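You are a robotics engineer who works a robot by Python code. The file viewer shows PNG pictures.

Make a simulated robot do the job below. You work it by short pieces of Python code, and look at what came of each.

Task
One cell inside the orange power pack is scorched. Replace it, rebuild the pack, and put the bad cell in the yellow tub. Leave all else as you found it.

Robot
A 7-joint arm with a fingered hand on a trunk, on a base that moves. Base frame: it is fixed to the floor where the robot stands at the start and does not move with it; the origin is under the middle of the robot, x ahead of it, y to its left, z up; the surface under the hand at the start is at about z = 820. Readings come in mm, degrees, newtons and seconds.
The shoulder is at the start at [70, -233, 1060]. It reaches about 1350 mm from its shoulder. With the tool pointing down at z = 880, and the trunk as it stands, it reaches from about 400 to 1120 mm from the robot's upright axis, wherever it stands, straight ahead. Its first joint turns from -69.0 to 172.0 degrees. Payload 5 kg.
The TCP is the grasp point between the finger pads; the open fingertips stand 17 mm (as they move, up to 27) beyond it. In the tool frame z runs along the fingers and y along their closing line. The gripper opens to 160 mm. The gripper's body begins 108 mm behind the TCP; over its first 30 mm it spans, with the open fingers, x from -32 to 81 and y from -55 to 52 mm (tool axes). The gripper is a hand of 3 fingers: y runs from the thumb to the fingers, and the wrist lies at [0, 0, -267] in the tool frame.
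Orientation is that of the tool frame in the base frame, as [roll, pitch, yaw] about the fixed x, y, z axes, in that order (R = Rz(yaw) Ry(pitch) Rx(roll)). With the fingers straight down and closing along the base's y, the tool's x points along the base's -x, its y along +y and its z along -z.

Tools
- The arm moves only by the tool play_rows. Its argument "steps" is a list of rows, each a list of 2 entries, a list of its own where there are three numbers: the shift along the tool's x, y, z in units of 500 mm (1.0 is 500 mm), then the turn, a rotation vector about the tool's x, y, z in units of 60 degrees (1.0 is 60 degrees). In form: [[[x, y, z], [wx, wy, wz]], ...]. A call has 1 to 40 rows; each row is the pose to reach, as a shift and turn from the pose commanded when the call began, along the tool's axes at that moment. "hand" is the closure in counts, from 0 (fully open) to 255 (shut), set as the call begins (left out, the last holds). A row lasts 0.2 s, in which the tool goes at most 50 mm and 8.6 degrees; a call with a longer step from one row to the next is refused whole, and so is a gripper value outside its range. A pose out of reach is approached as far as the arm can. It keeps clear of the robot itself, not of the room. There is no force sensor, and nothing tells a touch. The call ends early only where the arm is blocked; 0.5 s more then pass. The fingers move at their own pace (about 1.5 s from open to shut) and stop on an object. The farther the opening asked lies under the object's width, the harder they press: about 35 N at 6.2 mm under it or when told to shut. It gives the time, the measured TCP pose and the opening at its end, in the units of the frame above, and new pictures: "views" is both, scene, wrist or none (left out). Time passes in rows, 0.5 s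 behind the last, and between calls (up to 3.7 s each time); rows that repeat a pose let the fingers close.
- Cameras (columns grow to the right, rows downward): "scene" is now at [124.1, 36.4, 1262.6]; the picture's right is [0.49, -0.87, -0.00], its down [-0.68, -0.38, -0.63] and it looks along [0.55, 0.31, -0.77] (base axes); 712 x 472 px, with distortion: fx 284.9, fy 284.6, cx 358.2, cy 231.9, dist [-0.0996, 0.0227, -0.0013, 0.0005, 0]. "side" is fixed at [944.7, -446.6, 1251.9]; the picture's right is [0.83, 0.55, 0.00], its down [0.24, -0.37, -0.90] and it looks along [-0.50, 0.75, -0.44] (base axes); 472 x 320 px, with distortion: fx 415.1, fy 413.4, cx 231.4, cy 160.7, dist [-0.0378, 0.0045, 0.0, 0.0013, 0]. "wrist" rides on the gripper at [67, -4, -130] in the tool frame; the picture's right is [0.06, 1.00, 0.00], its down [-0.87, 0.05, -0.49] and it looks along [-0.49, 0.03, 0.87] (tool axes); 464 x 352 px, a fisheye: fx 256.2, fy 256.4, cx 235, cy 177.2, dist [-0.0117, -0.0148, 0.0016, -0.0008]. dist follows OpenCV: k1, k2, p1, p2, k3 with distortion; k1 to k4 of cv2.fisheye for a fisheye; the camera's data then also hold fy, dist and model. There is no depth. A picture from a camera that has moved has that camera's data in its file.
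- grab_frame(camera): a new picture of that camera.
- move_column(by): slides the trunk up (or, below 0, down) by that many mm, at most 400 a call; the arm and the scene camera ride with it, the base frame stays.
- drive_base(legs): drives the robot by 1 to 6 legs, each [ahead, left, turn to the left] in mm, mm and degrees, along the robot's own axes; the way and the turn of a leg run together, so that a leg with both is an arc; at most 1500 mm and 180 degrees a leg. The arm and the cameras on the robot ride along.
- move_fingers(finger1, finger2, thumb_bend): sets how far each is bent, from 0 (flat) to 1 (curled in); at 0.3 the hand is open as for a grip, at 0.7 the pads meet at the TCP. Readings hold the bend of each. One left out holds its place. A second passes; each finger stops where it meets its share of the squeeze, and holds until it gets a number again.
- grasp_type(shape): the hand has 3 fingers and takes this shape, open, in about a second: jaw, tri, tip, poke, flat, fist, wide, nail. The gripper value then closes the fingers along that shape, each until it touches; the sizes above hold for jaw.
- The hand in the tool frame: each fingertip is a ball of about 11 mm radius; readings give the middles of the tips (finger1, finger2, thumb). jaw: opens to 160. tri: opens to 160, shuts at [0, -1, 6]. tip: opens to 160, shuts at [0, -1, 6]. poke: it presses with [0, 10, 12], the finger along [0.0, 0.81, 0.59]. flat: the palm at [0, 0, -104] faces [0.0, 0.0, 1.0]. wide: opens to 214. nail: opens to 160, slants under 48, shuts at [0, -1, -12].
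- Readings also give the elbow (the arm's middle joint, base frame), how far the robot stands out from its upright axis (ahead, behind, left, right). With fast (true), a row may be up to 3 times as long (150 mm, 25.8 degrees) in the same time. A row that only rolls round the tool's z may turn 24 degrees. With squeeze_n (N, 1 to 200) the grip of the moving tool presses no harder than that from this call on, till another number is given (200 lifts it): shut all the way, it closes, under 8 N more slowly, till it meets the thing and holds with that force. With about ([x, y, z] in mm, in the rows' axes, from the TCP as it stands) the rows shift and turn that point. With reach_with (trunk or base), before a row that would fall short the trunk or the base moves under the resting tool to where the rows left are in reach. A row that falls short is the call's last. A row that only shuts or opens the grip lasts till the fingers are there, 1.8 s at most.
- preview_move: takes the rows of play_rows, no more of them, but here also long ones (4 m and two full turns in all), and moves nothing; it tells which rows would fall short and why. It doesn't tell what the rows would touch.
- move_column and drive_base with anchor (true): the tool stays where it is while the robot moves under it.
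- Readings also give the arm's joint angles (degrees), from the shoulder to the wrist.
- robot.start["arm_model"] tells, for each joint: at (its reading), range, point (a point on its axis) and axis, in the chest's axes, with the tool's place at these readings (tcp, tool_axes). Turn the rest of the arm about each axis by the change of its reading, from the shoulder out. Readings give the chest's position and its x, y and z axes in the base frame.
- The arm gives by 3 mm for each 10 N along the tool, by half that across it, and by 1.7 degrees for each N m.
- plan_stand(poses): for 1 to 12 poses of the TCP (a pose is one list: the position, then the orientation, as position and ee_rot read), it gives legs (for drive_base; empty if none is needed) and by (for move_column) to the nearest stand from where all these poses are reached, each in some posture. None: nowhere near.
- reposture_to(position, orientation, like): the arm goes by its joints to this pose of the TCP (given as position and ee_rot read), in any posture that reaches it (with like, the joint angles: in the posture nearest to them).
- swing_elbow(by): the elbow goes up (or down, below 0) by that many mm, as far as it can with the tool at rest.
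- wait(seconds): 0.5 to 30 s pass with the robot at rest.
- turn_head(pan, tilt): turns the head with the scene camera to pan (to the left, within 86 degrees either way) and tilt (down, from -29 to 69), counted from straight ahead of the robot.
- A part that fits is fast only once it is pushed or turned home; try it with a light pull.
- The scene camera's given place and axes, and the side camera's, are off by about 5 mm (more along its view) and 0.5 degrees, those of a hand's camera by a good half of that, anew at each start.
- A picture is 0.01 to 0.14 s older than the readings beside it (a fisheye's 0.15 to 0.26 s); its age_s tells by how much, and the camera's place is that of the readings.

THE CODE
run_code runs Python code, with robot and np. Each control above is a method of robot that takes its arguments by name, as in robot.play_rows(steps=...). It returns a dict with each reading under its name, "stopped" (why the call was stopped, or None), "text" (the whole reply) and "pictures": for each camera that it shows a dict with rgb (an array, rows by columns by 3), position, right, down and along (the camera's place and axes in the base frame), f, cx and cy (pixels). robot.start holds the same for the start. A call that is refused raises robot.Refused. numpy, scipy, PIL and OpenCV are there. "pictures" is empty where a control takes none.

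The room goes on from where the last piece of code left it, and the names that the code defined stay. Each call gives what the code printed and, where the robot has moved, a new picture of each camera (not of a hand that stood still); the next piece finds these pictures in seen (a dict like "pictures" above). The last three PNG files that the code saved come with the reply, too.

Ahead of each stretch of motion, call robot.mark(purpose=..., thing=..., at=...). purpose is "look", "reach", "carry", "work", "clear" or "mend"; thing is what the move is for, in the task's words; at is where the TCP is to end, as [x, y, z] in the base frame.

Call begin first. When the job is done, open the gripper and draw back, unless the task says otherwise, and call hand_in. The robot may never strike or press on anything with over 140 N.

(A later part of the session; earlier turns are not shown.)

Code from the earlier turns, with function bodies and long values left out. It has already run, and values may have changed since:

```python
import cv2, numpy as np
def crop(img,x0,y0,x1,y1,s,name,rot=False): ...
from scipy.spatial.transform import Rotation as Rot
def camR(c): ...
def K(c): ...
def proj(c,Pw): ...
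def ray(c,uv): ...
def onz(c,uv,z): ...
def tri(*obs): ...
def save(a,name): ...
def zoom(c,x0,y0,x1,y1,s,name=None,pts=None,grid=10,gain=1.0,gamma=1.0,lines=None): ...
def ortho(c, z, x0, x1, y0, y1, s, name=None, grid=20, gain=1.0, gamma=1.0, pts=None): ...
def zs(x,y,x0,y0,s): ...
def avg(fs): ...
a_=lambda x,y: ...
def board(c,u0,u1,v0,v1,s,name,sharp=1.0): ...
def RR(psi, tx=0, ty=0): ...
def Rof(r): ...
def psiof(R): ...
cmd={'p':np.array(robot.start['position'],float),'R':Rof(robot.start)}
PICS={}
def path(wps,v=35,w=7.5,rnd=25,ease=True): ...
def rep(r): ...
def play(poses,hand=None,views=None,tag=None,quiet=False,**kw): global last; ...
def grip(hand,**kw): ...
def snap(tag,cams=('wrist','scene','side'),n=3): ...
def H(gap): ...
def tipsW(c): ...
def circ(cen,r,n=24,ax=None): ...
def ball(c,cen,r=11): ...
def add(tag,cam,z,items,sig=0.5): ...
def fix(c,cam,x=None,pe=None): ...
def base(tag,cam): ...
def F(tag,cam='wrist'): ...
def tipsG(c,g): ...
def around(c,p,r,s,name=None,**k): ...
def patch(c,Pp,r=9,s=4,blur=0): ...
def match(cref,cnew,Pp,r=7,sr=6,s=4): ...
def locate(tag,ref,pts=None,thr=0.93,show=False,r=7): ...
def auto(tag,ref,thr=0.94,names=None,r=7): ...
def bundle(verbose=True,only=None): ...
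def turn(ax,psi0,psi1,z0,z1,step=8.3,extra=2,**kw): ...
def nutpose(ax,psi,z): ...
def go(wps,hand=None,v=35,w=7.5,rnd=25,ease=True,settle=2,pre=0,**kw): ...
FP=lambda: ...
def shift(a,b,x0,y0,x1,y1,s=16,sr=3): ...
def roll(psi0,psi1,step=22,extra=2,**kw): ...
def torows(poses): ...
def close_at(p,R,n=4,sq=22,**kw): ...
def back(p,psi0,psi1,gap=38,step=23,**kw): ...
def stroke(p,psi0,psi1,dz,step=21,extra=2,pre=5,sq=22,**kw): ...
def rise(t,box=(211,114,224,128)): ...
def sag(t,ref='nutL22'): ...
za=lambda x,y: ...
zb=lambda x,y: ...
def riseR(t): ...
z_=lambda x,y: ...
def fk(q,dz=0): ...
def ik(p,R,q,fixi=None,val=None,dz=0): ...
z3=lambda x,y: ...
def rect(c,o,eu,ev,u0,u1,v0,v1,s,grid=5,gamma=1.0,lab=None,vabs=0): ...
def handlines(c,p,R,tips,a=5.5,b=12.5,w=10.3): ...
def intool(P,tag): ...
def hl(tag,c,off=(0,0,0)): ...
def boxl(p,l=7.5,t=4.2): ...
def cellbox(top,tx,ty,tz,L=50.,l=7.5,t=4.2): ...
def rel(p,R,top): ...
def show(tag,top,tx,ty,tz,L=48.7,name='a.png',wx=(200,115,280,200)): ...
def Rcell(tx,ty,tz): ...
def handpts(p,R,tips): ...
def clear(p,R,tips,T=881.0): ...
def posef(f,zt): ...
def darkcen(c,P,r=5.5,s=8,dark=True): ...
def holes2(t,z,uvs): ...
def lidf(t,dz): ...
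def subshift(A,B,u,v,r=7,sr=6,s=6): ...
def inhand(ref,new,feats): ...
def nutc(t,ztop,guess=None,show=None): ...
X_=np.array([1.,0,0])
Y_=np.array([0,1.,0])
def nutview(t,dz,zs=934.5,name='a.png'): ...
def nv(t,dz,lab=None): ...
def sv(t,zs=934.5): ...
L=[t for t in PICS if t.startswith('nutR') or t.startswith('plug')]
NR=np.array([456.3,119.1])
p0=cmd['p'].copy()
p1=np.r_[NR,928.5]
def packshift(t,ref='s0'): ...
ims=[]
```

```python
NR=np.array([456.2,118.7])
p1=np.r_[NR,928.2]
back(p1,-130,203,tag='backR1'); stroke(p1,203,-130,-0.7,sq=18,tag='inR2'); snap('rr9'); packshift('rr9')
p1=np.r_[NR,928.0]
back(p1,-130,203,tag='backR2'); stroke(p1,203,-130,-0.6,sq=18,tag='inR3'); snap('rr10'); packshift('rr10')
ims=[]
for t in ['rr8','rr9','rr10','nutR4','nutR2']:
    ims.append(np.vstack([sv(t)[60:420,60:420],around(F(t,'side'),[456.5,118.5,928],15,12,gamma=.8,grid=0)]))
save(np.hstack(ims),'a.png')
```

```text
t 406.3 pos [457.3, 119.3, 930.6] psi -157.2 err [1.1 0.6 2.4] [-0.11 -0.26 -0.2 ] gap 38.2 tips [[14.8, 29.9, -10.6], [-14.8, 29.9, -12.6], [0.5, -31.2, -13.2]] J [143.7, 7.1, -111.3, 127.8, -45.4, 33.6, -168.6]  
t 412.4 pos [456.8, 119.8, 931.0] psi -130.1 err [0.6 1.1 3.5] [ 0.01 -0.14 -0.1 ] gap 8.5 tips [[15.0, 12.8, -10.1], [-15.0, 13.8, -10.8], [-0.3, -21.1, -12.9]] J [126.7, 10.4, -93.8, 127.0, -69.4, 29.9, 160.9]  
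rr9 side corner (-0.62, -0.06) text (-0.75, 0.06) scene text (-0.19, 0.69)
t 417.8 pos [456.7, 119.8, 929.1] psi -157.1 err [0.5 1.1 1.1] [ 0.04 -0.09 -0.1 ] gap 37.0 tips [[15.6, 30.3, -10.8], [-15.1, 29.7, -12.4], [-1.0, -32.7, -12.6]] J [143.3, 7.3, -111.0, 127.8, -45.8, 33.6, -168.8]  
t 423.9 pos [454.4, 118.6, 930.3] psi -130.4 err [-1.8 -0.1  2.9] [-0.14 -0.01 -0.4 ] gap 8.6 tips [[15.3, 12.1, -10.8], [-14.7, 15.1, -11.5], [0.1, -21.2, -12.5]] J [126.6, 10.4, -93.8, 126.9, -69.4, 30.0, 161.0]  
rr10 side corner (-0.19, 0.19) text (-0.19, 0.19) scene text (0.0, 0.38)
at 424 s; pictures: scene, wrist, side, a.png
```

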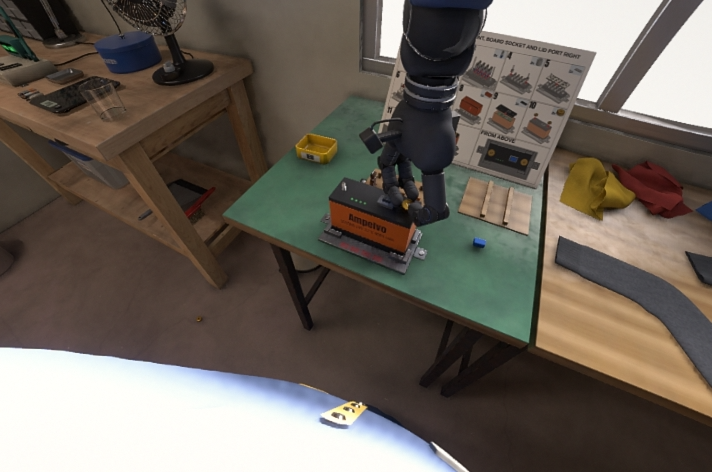

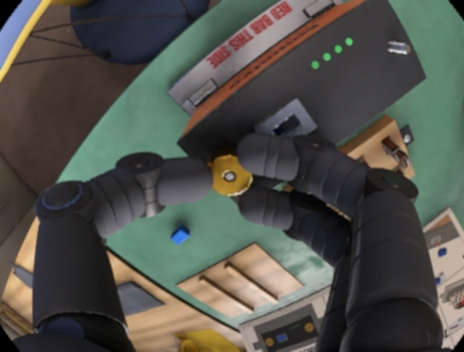

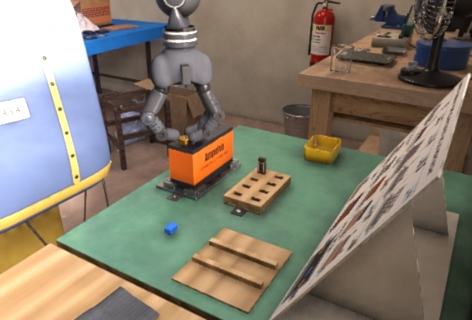

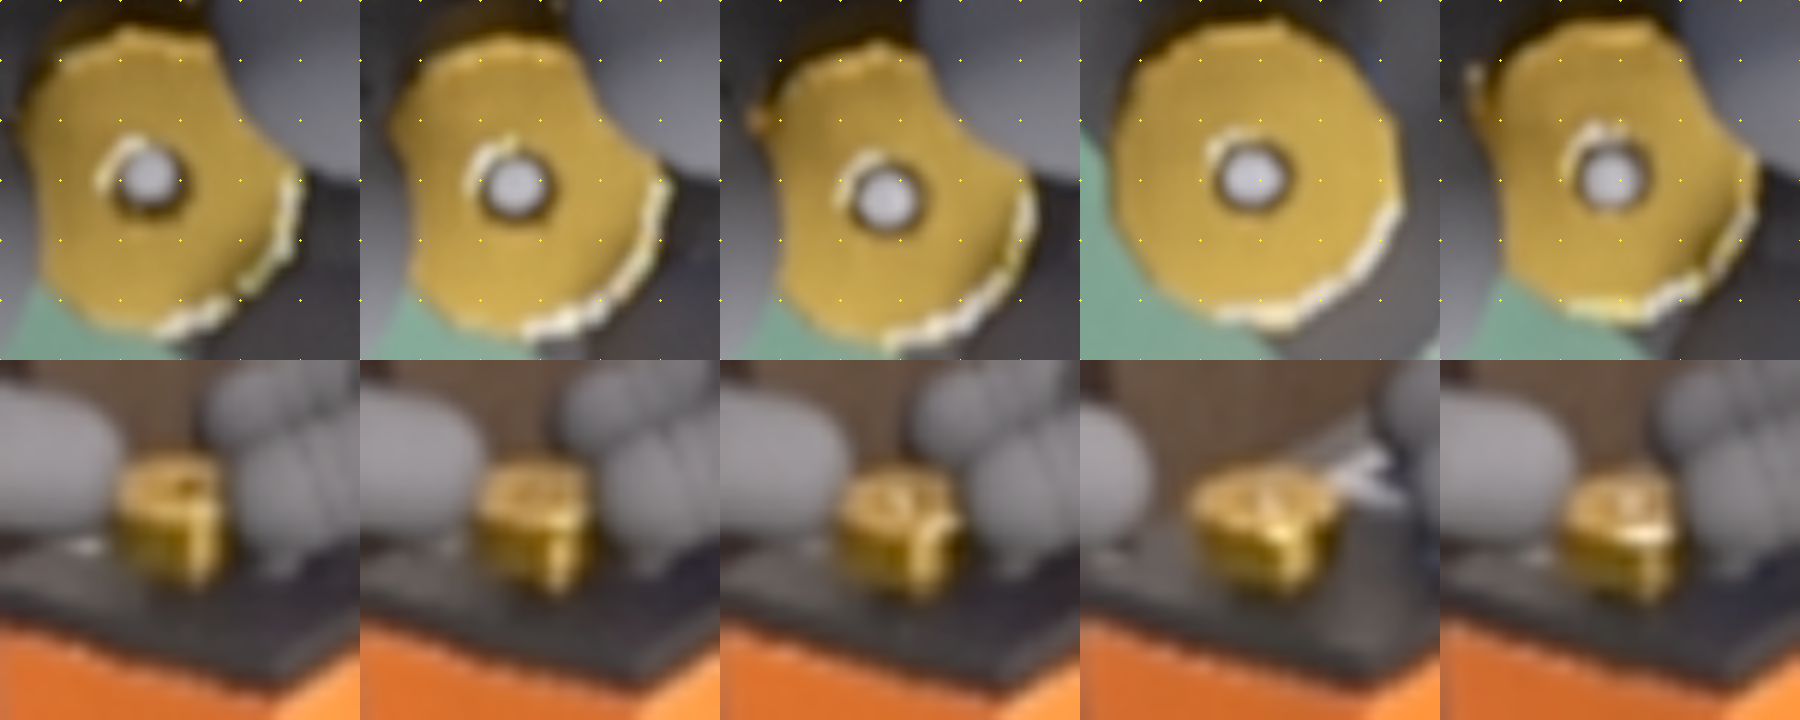

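```python
p1=np.r_[NR,927.7]
back(p1,-130,203,tag='backR3'); stroke(p1,203,-130,-0.7,sq=20,tag='inR4'); snap('rr11'); packshift('rr11')
ims=[]
for t in ['rr9','rr10','rr11','nutR4','nutR2']:
    ims.append(np.vstack([sv(t)[60:420,60:420],around(F(t,'side'),[456.5,118.5,928],15,12,gamma=.8,grid=0)]))
save(np.hstack(ims),'a.png')
```

```text
t 429.4 pos [454.4, 118.4, 929.8] psi -157.1 err [-1.8 -0.3  2.1] [-0.09 -0.04 -0.1 ] gap 37.5 tips [[15.0, 29.7, -11.5], [-15.3, 29.8, -12.3], [0.1, -31.9, -13.3]] J [143.6, 7.1, -111.2, 127.8, -45.4, 33.6, -168.7]  
t 435.6 pos [454.4, 120.5, 928.2] psi -130.3 err [-1.8  1.8  1.2] [ 0.06  0.08 -0.3 ] gap 9.6 tips [[15.2, 13.3, -10.4], [-16.0, 16.3, -11.9], [-0.3, -20.8, -12.9]] J [126.5, 10.5, -93.9, 127.0, -69.2, 29.9, 161.1]  
rr11 side corner (-0.12, 0.12) text (-0.25, -0.06) scene text (-0.06, 0.69)
at 436 s; pictures: scene, wrist, side, a.png
```

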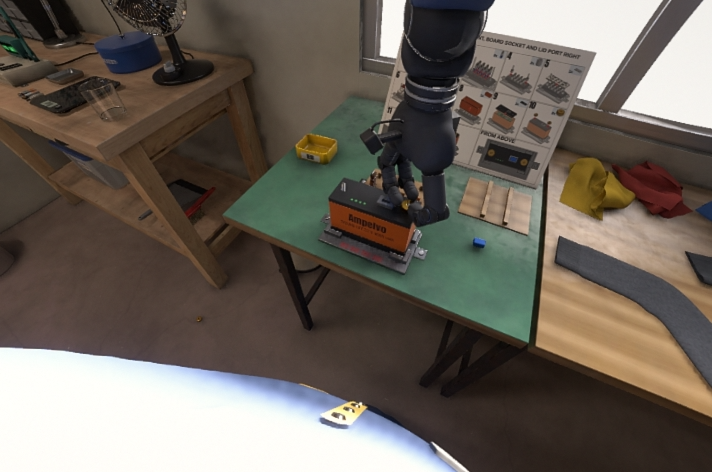

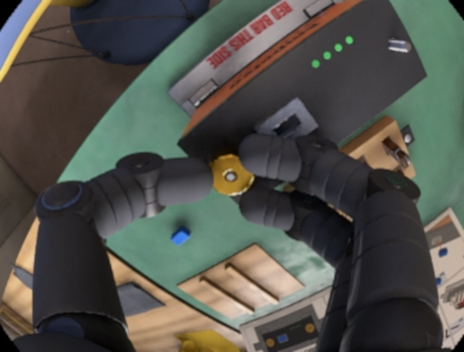

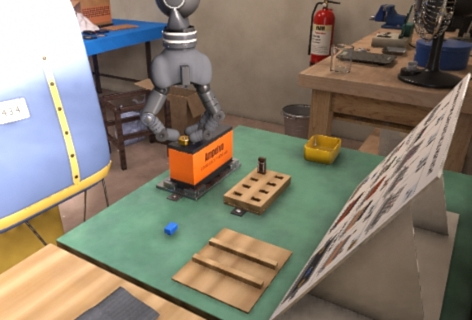

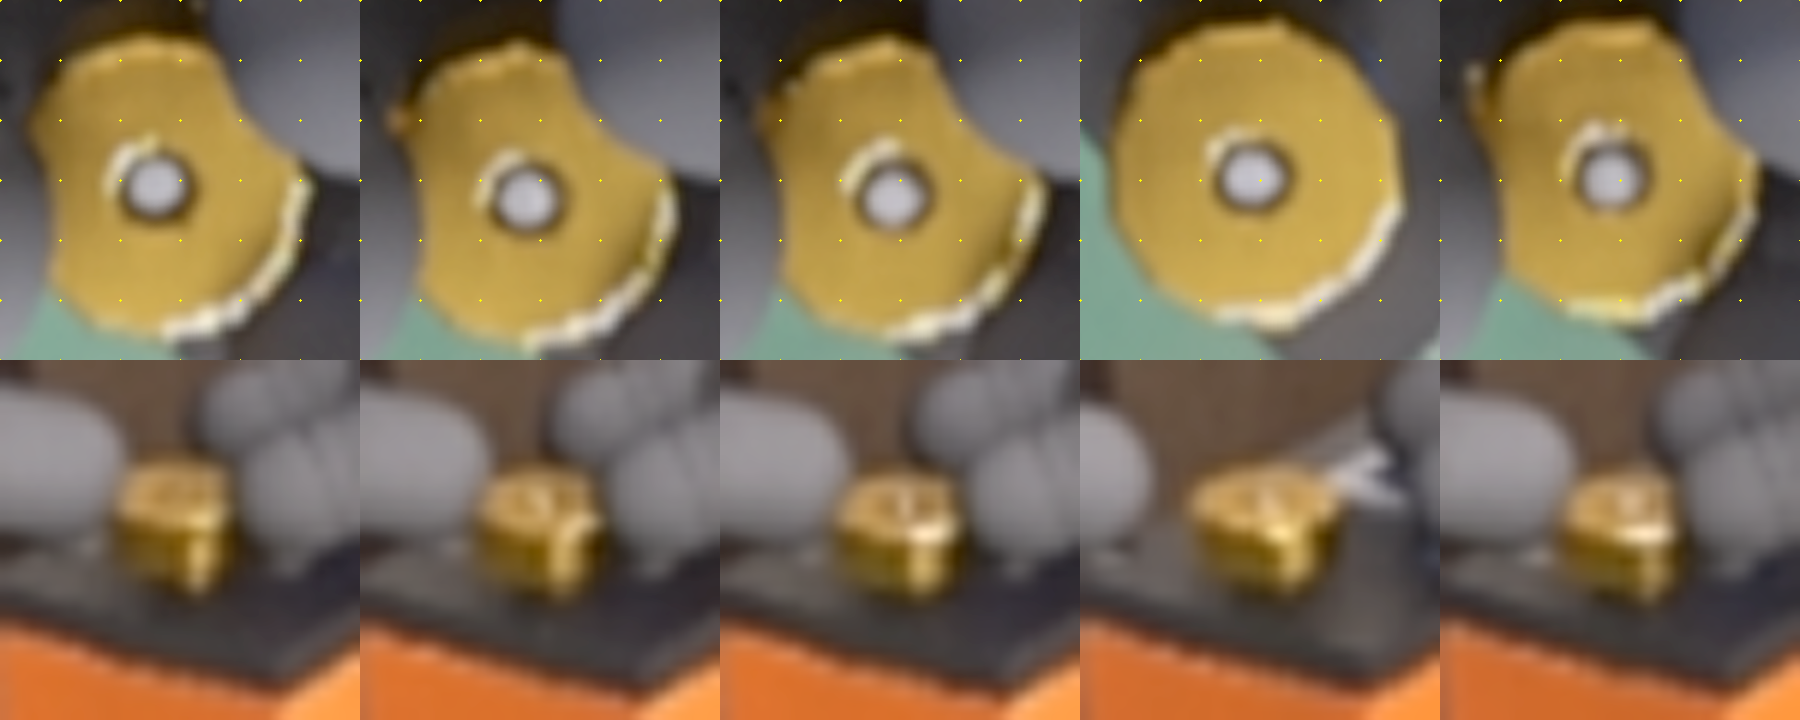

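```python
p1=np.r_[NR,927.5]
back(p1,-130,70,tag='backR4'); snap('rr12')
stroke(p1,70,-65,-0.5,step=14,sq=25,tag='inR5'); snap('rr13'); packshift('rr13')
def wv(t,z=932.5,cen=None,s=12):
    cen=PICS[t]['wrist']['cp'][:2] if cen is None else cen
    return rect(F(t),np.r_[cen,z],-Y_,X_,-16,16,-16,16,s,grid=0,gamma=.8,lab=t)
save(np.vstack([np.hstack([wv(t) for t in ['rr11','rr12','rr13','nutR2']]),np.hstack([around(F(t,'side'),[456.5,118.5,928],16,12,gamma=.8,grid=0) for t in ['rr11','rr12','rr13','nutR2']])]),'a.png')
```

```text
t 439.6 pos [454.9, 118.3, 927.8] psi 70.1 err [-1.3 -0.4  0.3] [-0.12  0.26  0.1 ] gap 37.1 tips [[14.9, 28.5, -11.8], [-15.0, 30.0, -12.0], [-0.4, -31.0, -13.4]] J [136.1, 9.3, -103.8, 127.4, -56.2, 32.4, -37.6]  
t 444.7 pos [454.6, 118.8, 928.1] psi -65.4 err [-1.6  0.1  1.1] [-0.27 -0.13 -0.4 ] gap 10.4 tips [[14.6, 14.8, -11.0], [-15.3, 15.4, -11.1], [0.2, -19.8, -13.7]] J [129.7, 10.1, -97.2, 127.0, -65.1, 30.8, 96.6]  
rr13 side corner (0.0, 0.06) text (-0.06, -0.12) scene text (-0.5, 0.5)
at 445 s; pictures: scene, wrist, side, a.png
```

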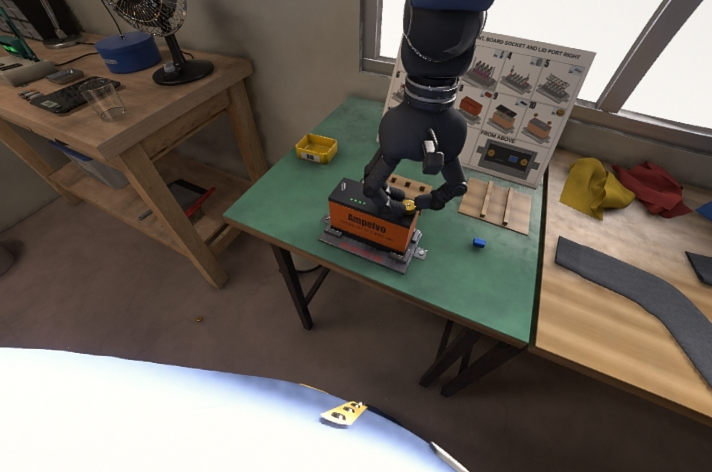

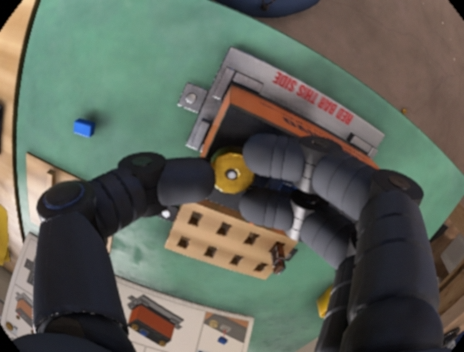

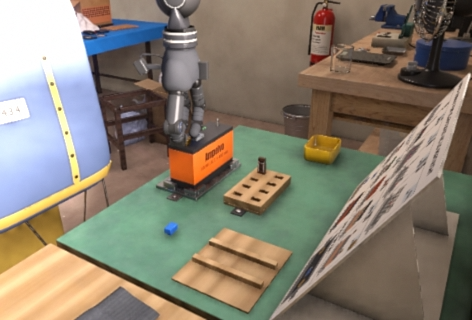

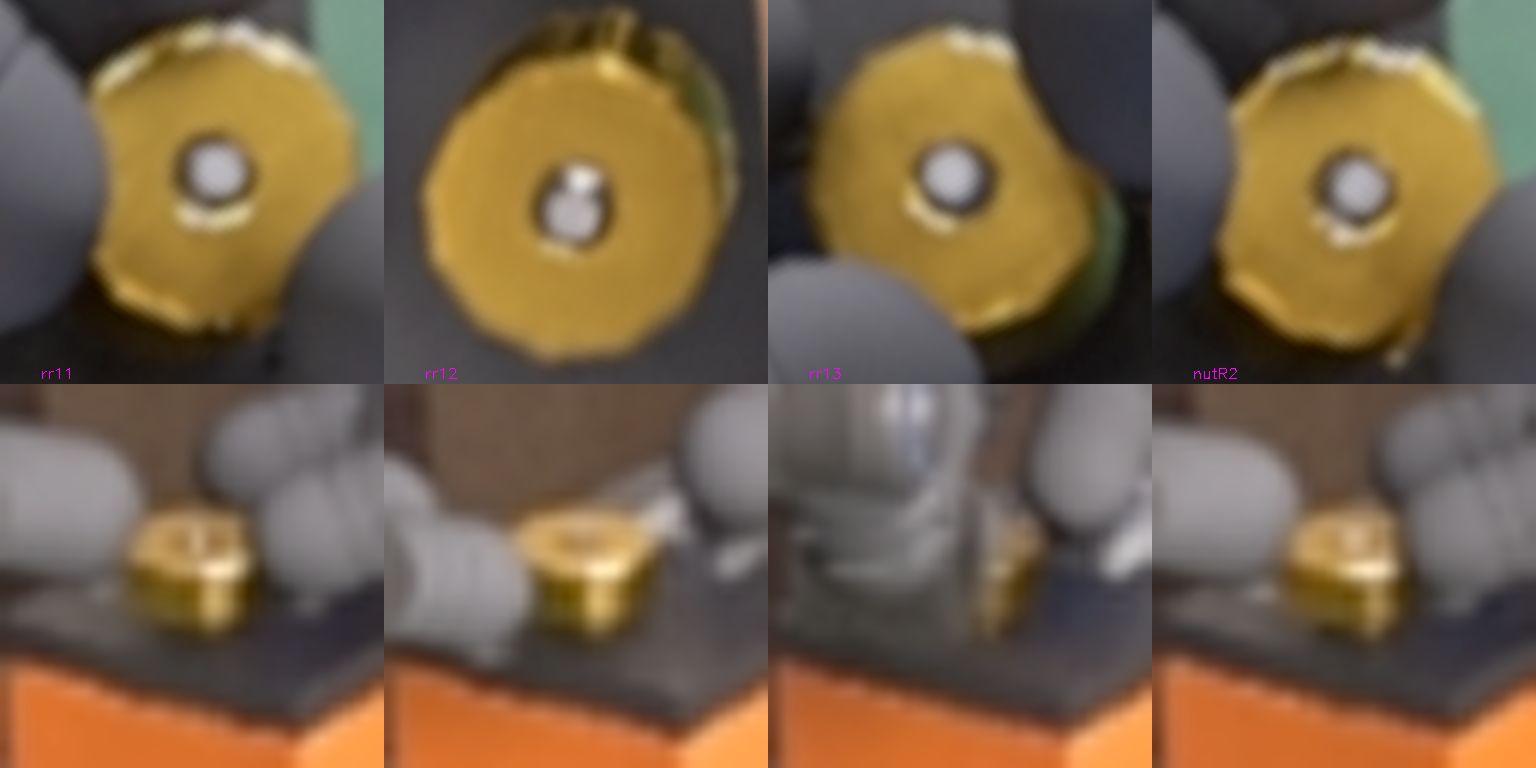

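```python
p=cmd['p'].copy()
play([(p,RR(a)) for a in (-70,-76,-80,-80,-80)],tag='inR5b'); snap('rr14'); packshift('rr14')
def raw(t,s=14,r=26): return around(F(t),PICS[t]['wrist']['cp']+[0,0,5.5],r,s,gamma=.8,grid=0)
save(np.hstack([raw('rr13'),raw('rr14')]),'a.png')
```

```text
t 445.8 pos [455.3, 118.9, 928.6] psi -80.3 err [-0.9  0.2  1.6] [-0.2  -0.03 -0.3 ] gap 10.4 tips [[14.6, 14.8, -11.0], [-15.3, 15.4, -11.1], [0.2, -19.8, -13.7]] J [128.7, 10.2, -96.1, 127.0, -66.5, 30.5, 111.2]  
rr14 side corner (0.0, 0.06) text (0.0, 0.06) scene text (-0.5, 0.19)
at 446 s; pictures: scene, wrist, side, a.png
```

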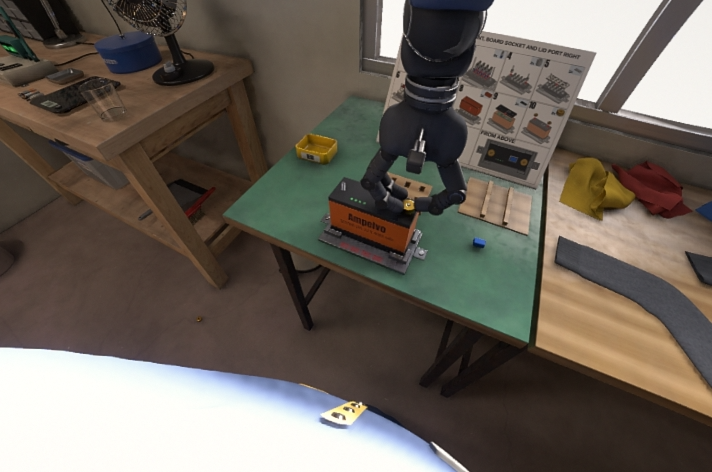

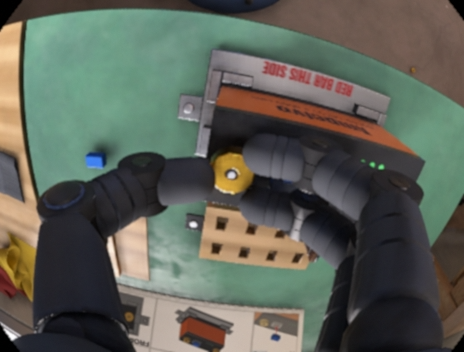

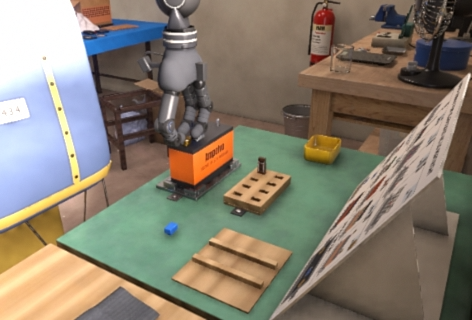

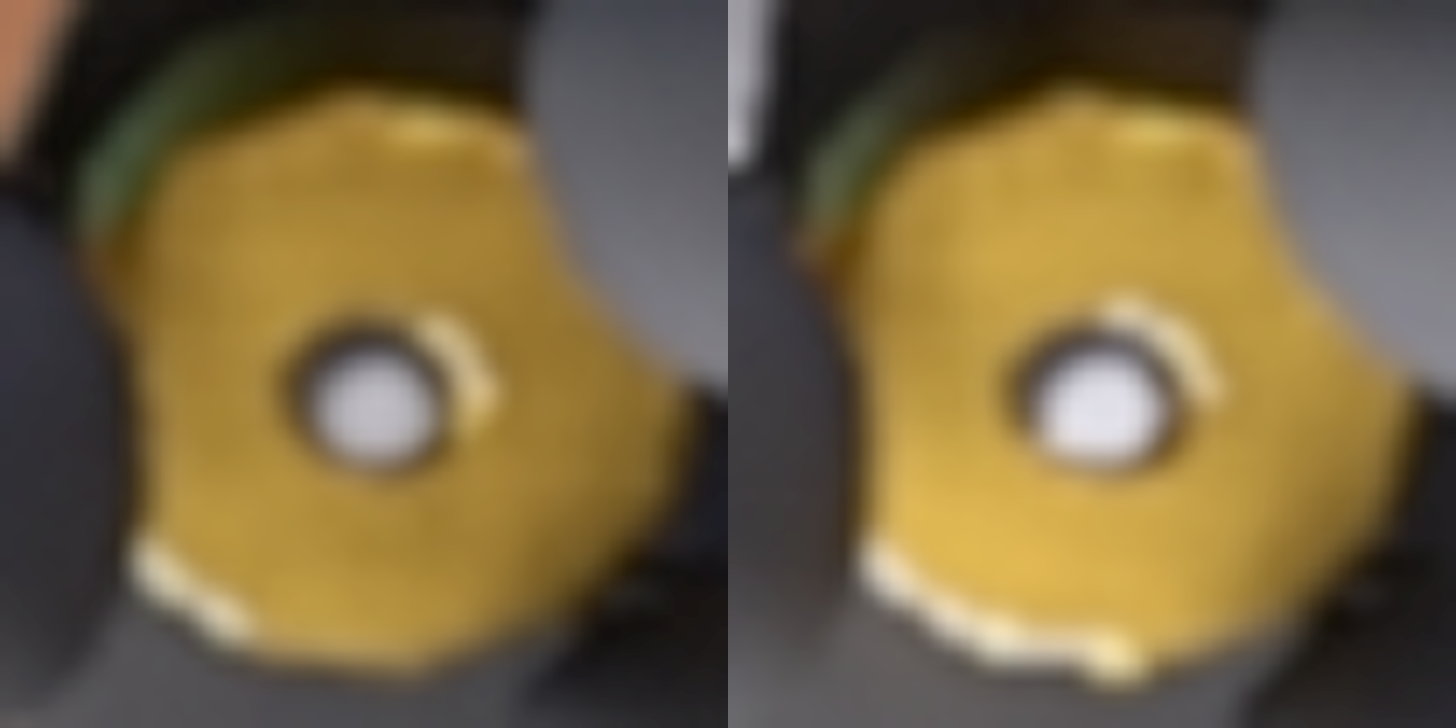

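```python
play([(p,RR(a)) for a in (-88,-100,-112,-122,-127,-127,-127)],tag='inR5c'); snap('rr15'); packshift('rr15')
save(np.hstack([raw('rr14'),raw('rr15')]),'a.png')
save(np.hstack([around(F(t,'side'),[456.5,118.5,928],16,14,gamma=.8,grid=0) for t in ['rr11','rr15','nutR2']]),'b.png')
```

```text
t 447.3 pos [455.0, 119.2, 928.5] psi -126.6 err [-1.2  0.5  1.5] [-0.24  0.18  0.4 ] gap 10.4 tips [[14.6, 14.8, -11.0], [-15.3, 15.4, -11.1], [0.2, -19.8, -13.7]] J [126.7, 10.4, -94.0, 126.7, -69.3, 30.4, 157.2]  
rr15 side corner (0.06, 0.12) text (0.0, 0.06) scene text (-0.5, -0.31)
at 447 s; pictures: scene, wrist, side, a.png, b.png
```

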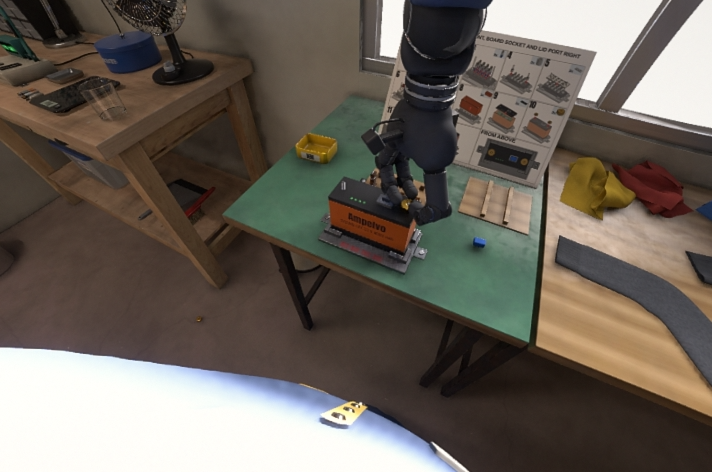

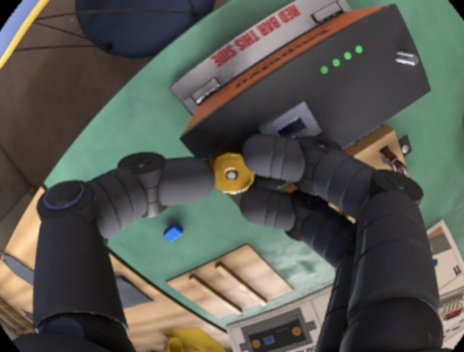

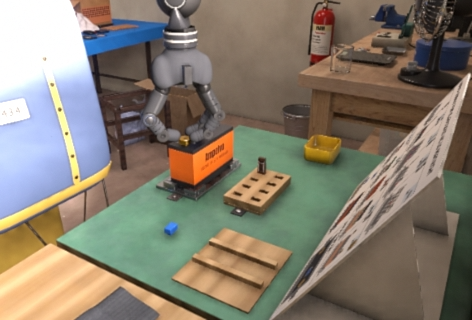

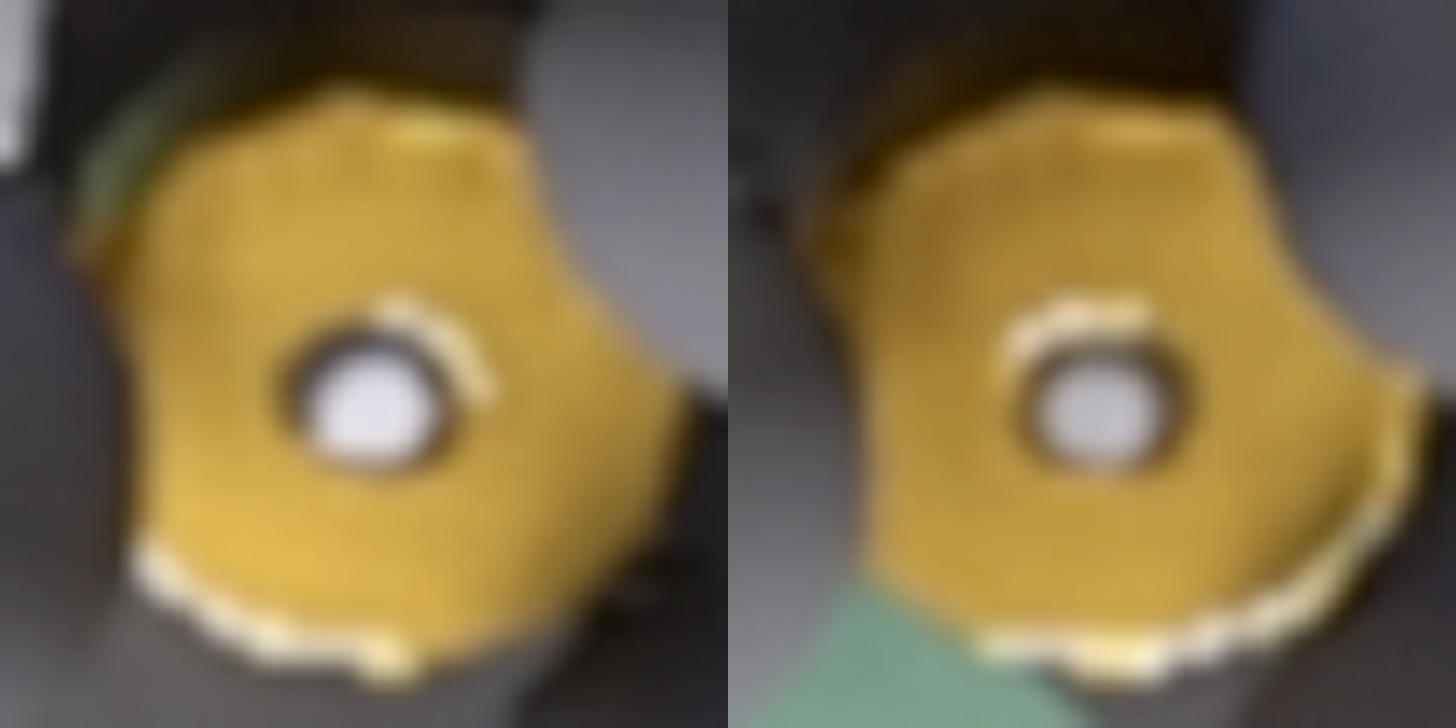

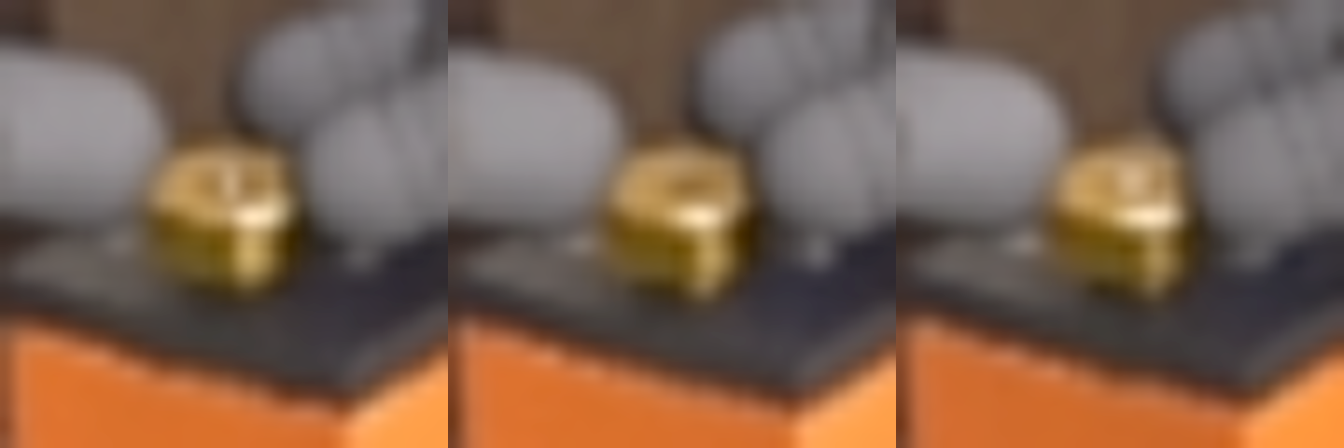

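```python
play([(p,RR(a)) for a in (-131,-135,-139,-139,-139)],tag='inR5d'); snap('rr16'); packshift('rr16')
save(np.hstack([raw('rr15'),raw('rr16')]),'a.png')
for t in ['rr11','rr14','rr15','rr16']:
    print(t,'far corner',shift(PICS['s0']['side'],PICS[t]['side'],222,140,238,166),'scene left',shift(PICS['s0']['scene'],PICS[t]['scene'],324,205,340,232),'scene right',shift(PICS['s0']['scene'],PICS[t]['scene'],398,228,420,256))
save(np.hstack([ortho(F(t),920.3,410,500,90,270,3.5,grid=10,gamma=.8) for t in ['rr11','rr16']]),'b.png')
```

```text
t 448.5 pos [455.1, 119.2, 928.7] psi -138.4 err [-1.1  0.5  1.7] [-0.13  0.15  0.6 ] gap 10.5 tips [[15.5, 14.0, -11.1], [-15.2, 17.4, -11.6], [0.2, -19.8, -13.7]] J [126.3, 10.4, -93.7, 126.7, -69.6, 30.2, 168.9]  
rr16 side corner (0.19, 0.19) text (0.06, 0.12) scene text (-0.19, -0.25)
rr11 far corner (-0.5, 0.0) scene left (-0.38, 0.12) scene right (-0.38, 0.19)
rr14 far corner (0.0, 0.0) scene left (-0.38, 0.06) scene right (-0.5, 0.12)
rr15 far corner (0.06, 0.0) scene left (-0.31, -0.25) scene right (-0.56, -0.12)
rr16 far corner (0.06, 0.0) scene left (-0.06, 0.0) scene right (-0.25, -0.06)
at 449 s; pictures: scene, wrist, side, a.png, b.png
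```

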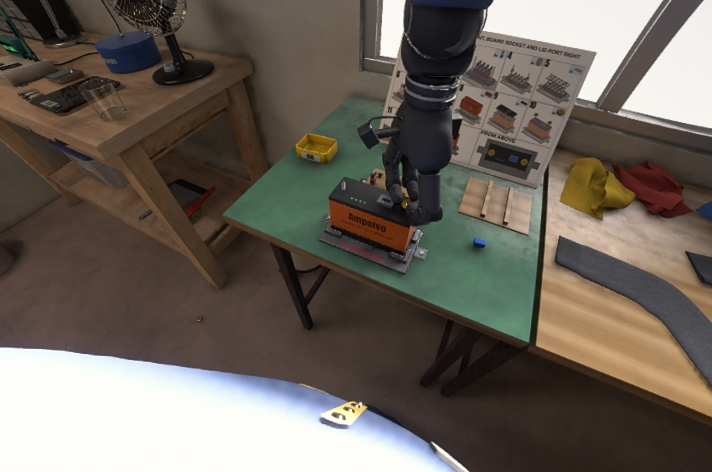

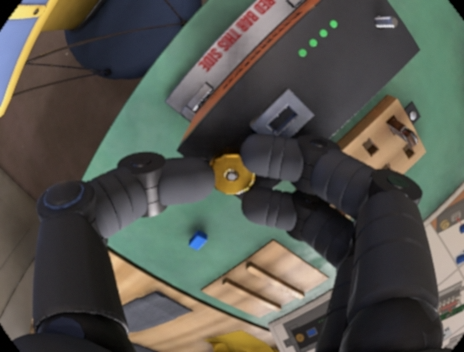

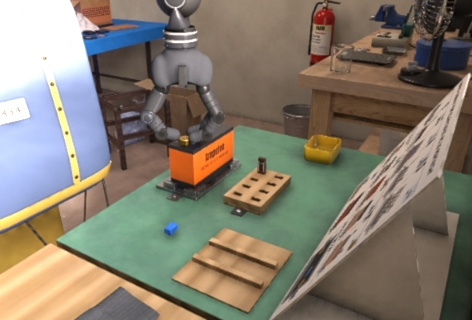

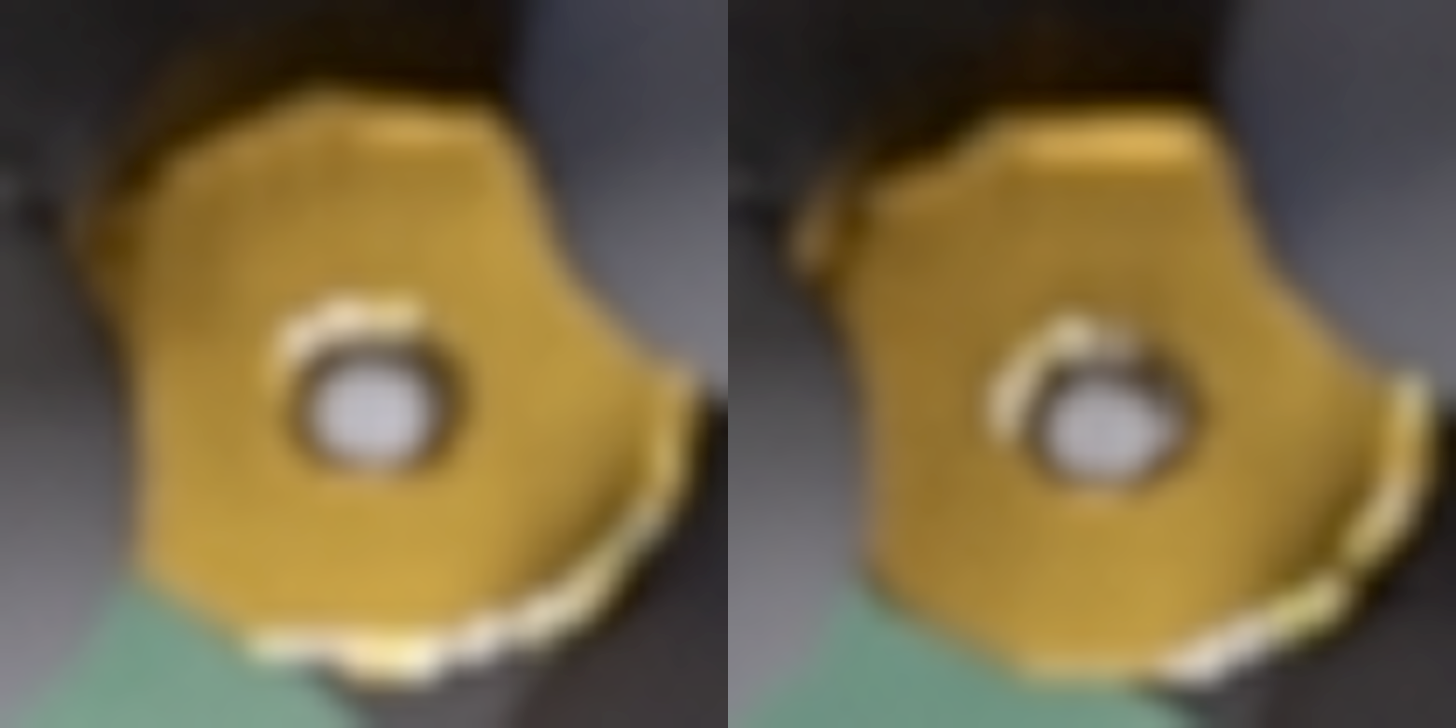

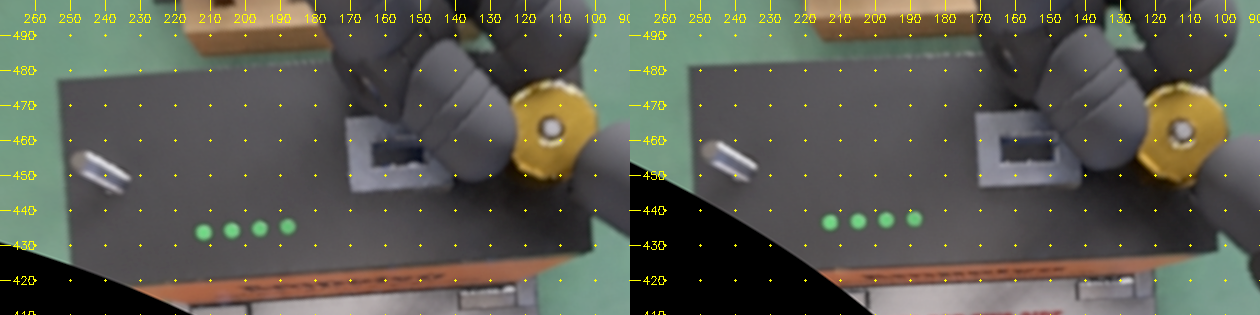

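```python
sc=F('s0','scene'); sd=F('s0','side')
print('nut',onz(sc,np.array([198.6,318.6]),8))
print('bench leg foot',onz(sc,np.array([219.,288]),0),onz(sc,np.array([227.,277]),0),onz(sc,np.array([211.,281]),0))
print('bench far-left leg foot',onz(sc,np.array([72.,204]),0))
print('bench corner',tri((sc,np.array([98.,144])),(sd,np.array([299.,74]))))
print('table corner',onz(sc,np.array([223.,215]),820),onz(sc,np.array([528.,343]),820))
print('table legs',onz(sc,np.array([309.,329]),0),onz(sc,np.array([425.,386]),0),onz(sc,np.array([446.,395]),0))
for n,uv in dict(stool1=(124,169),stool2=(170,150),stool3=(100,140),box=(198,130),box2=(178,148),bluetab=(152,100),wallfoot=(240,114),wallfoot2=(280,123)).items(): print(n,onz(sd,np.array(uv,float),0).round())
print(robot.start['arm_model'])
for psi in (0,90,180):
    R=RR(psi); e=Rot.from_matrix(R).as_euler('xyz',degrees=True)
    r=robot.plan_stand(poses=[[195,930,0,*e],[195,930,150,*e]]); print(psi,r if not isinstance(r,dict) else r.get('text',r))
save(cv2.resize(PICS['s0']['side']['rgb'][0:200,60:330],None,fx=5,fy=5,interpolation=cv2.INTER_CUBIC),'a.png')
```

```text
nut [194.7475136  932.04769579   8.        ]
bench leg foot [365.40714578 971.7500421    0.        ] [433.64271632 982.24198096   0.        ] [ 372.97722647 1039.33774336    0.        ]
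bench far-left leg foot [ 282.47724558 2386.05602944    0.        ]
bench corner (array([327.5, 911.1, 881. ]), [[1.1, 1.9], [0.6, -1.3]])
table corner [345.1583594 486.1423588 820.       ] [ 377.97325532 -140.57322156  820.        ]
table legs [422.95466828 451.66578777   0.        ] [452.36904936 -99.01484696   0.        ] [ 460.03486715 -187.10744422    0.        ]
stool1 [-980. 1165.    0.]
stool2 [-932. 1563.    0.]
stool3 [-1492.  1397.     0.]
box [-1005.  1983.     0.]
box2 [-907. 1622.    0.]
bluetab [-1859.  2346.    -0.]
wallfoot [-935. 2496.    0.]
wallfoot2 [-538. 2501.    0.]
{'at': [131.42, 10.59, -102.61, 93.44, -83.69, 40.08, 80.49], 'range': [[-66.0, 170.0], [-23.0, 147.0], [-147.0, 147.0], [2.0, 144.0], [-84.0, 84.0], [-115.0, 115.0], [-172.0, 172.0]], 'point': [[65.4, -143.4, 1.1], [65.4, -231.3, 1.2], [189.1, -262.1, 111.4], [488.2, -297.8, 366.7], [616.0, 108.3, 355.3], [676.4, 98.1, 283.7], [676.8, 98.0, 228.7]], 'axis': [[0.0, -1.0, 0.0018], [0.6649, -0.0013, -0.7469], [0.7342, -0.1827, 0.6539], [-0.6189, 0.216, 0.7552], [0.7497, -0.1248, 0.65], [0.1652, 0.9863, -0.0012], [0.0077, -0.0025, -1.0]], 'slides': [False, False, False, False, False, False, False], 'tcp': [678.4, 97.4, 17.0], 'tool_axes': [[-1.0, -0.0001, -0.0077], [-0.0001, 1.0, -0.0025], [0.0077, -0.0025, -1.0]]}
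0 legs: [[-75.0, 600.0, 0.0]]
by: -200.0
90 legs: [[-75.0, 450.0, 0.0], [0.0, 0.0, 15.0]]
by: -300.0
180 legs: [[-150.0, 600.0, 0.0]]
by: -200.0
at 449 s; pictures: scene, wrist, side, a.png
```

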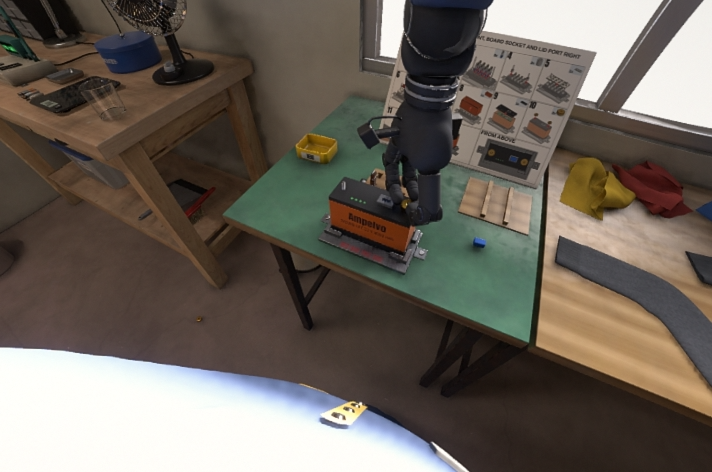

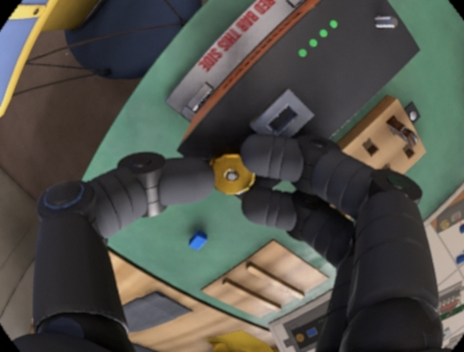

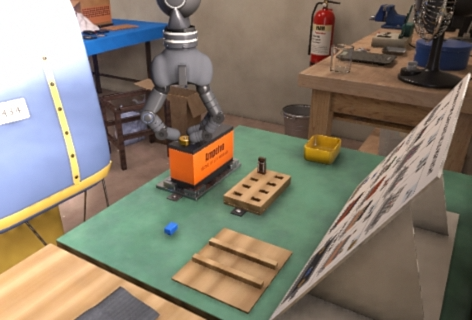

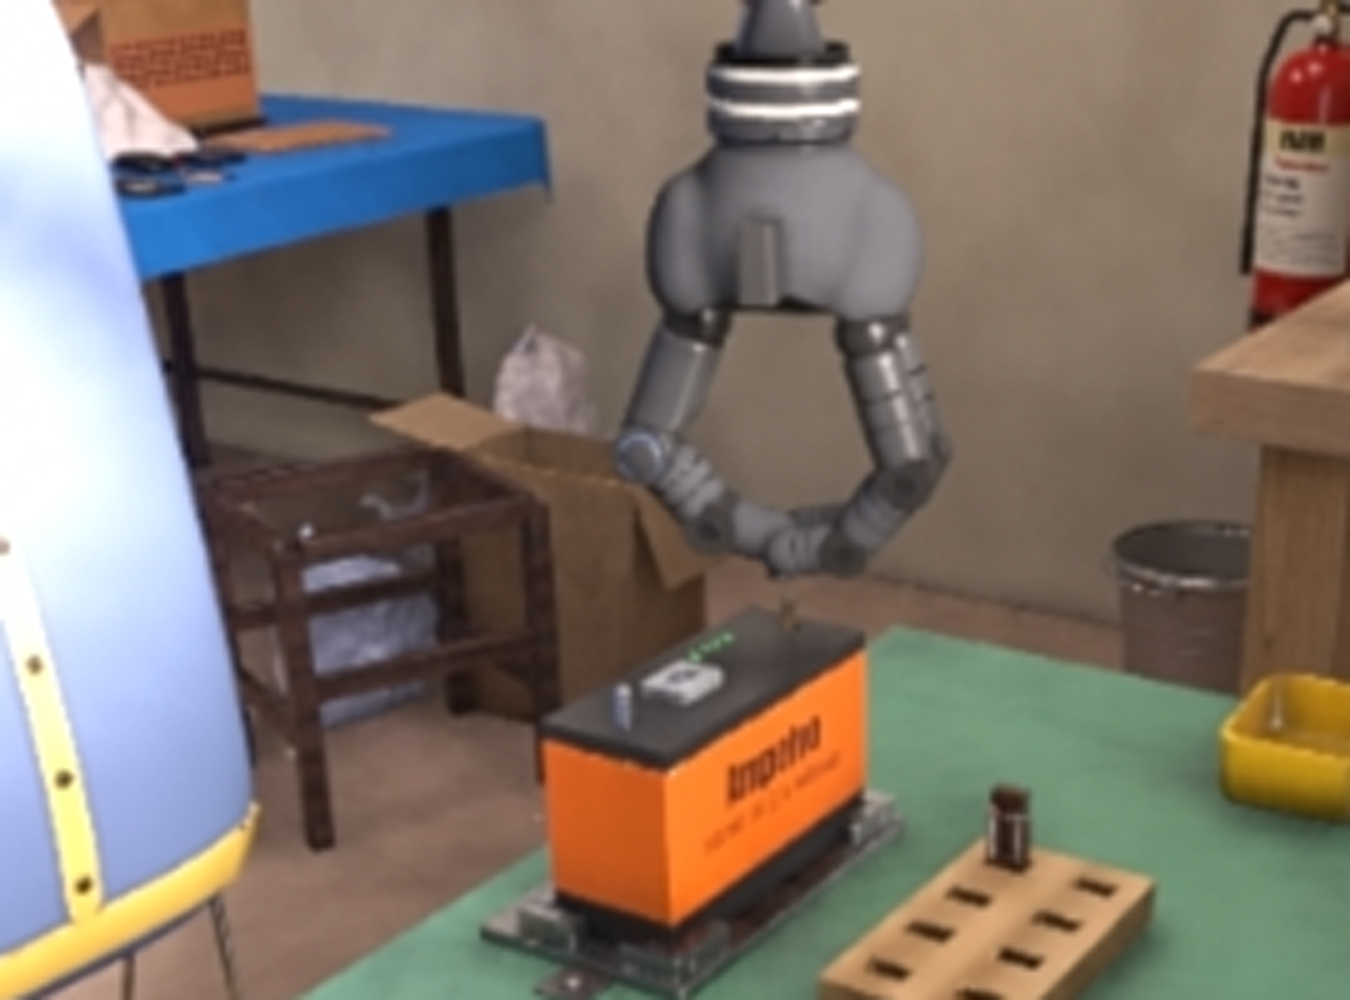

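```python
robot.mark(purpose="clear",thing="right nut",at=[456,125,1000])
p=cmd['p'].copy()
ps=[(p,RR(-138)),(p,RR(-138)),(p+[0,0,2],RR(-138))]
cmd0=dict(cmd); cmd['p']=p+[0,0,2]; cmd['R']=RR(-138)
ps+=path([((p[0],p[1],960),RR(-135)),((456,125,1000),RR(-115))],v=25); cmd.update(cmd0)
play(ps+[ps[-1]],hand=H(38),tag='relNR')
snap('rr17')
robot.mark(purpose="look",thing="floor around the dropped nut",at=[456,125,1000])
r=robot.turn_head(pan=86,tilt=42); last=r; print(r['text'])
snap('fl0',cams=('scene',))
c=F('fl0','scene')
save(cv2.resize(c['rgb'],None,fx=2,fy=2,interpolation=cv2.INTER_CUBIC),'a.png')
ortho(c,0,-1400,700,-100,2100,.45,name='b.png',grid=200,gamma=.8)
```

```text
t 451.0 pos [455.2, 125.7, 1000.6] psi -115.2 err [-0.8  0.7  0.6] [ 0.  -0.  -0.2] gap 36.2 tips [[15.7, 30.0, -11.1], [-15.1, 30.5, -9.8], [0.1, -31.9, -12.9]] J [132.5, 11.4, -91.7, 123.2, -70.2, 37.7, 143.2]  
t: 452.6
position: [455.3, 126.0, 1000.7]
ee_rot: [-179.9, 0.1, 154.7]
finger_gap: 36.2
shape: nail
bend: [0.65, 0.65, 0.5]
fingertips: [[15.7, 30.0, -11.1], [-15.1, 30.5, -9.8], [0.1, -31.9, -12.9]]
joint angles: [132.5, 11.4, -91.7, 123.2, -70.2, 37.7, 143.3]
elbow: [483.1, -306.8, 1437.1]
trunk travel left (down, up): [-450.0, 490.0]
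robot x, y, heading: [1.5, -3.2, 0.1]
stands out: [583.0, 280.0, 280.0, 389.0]
chest position: [4.1, -1.1, 1058.4]
chest axes: [[1.0, 0.0, -0.0036], [0.0, 1.0, 0.0017], [0.0036, -0.0017, 1.0]]
head pan, tilt: [85.9, 42.1]
at 453 s; pictures: scene, wrist, side, a.png, b.png
```

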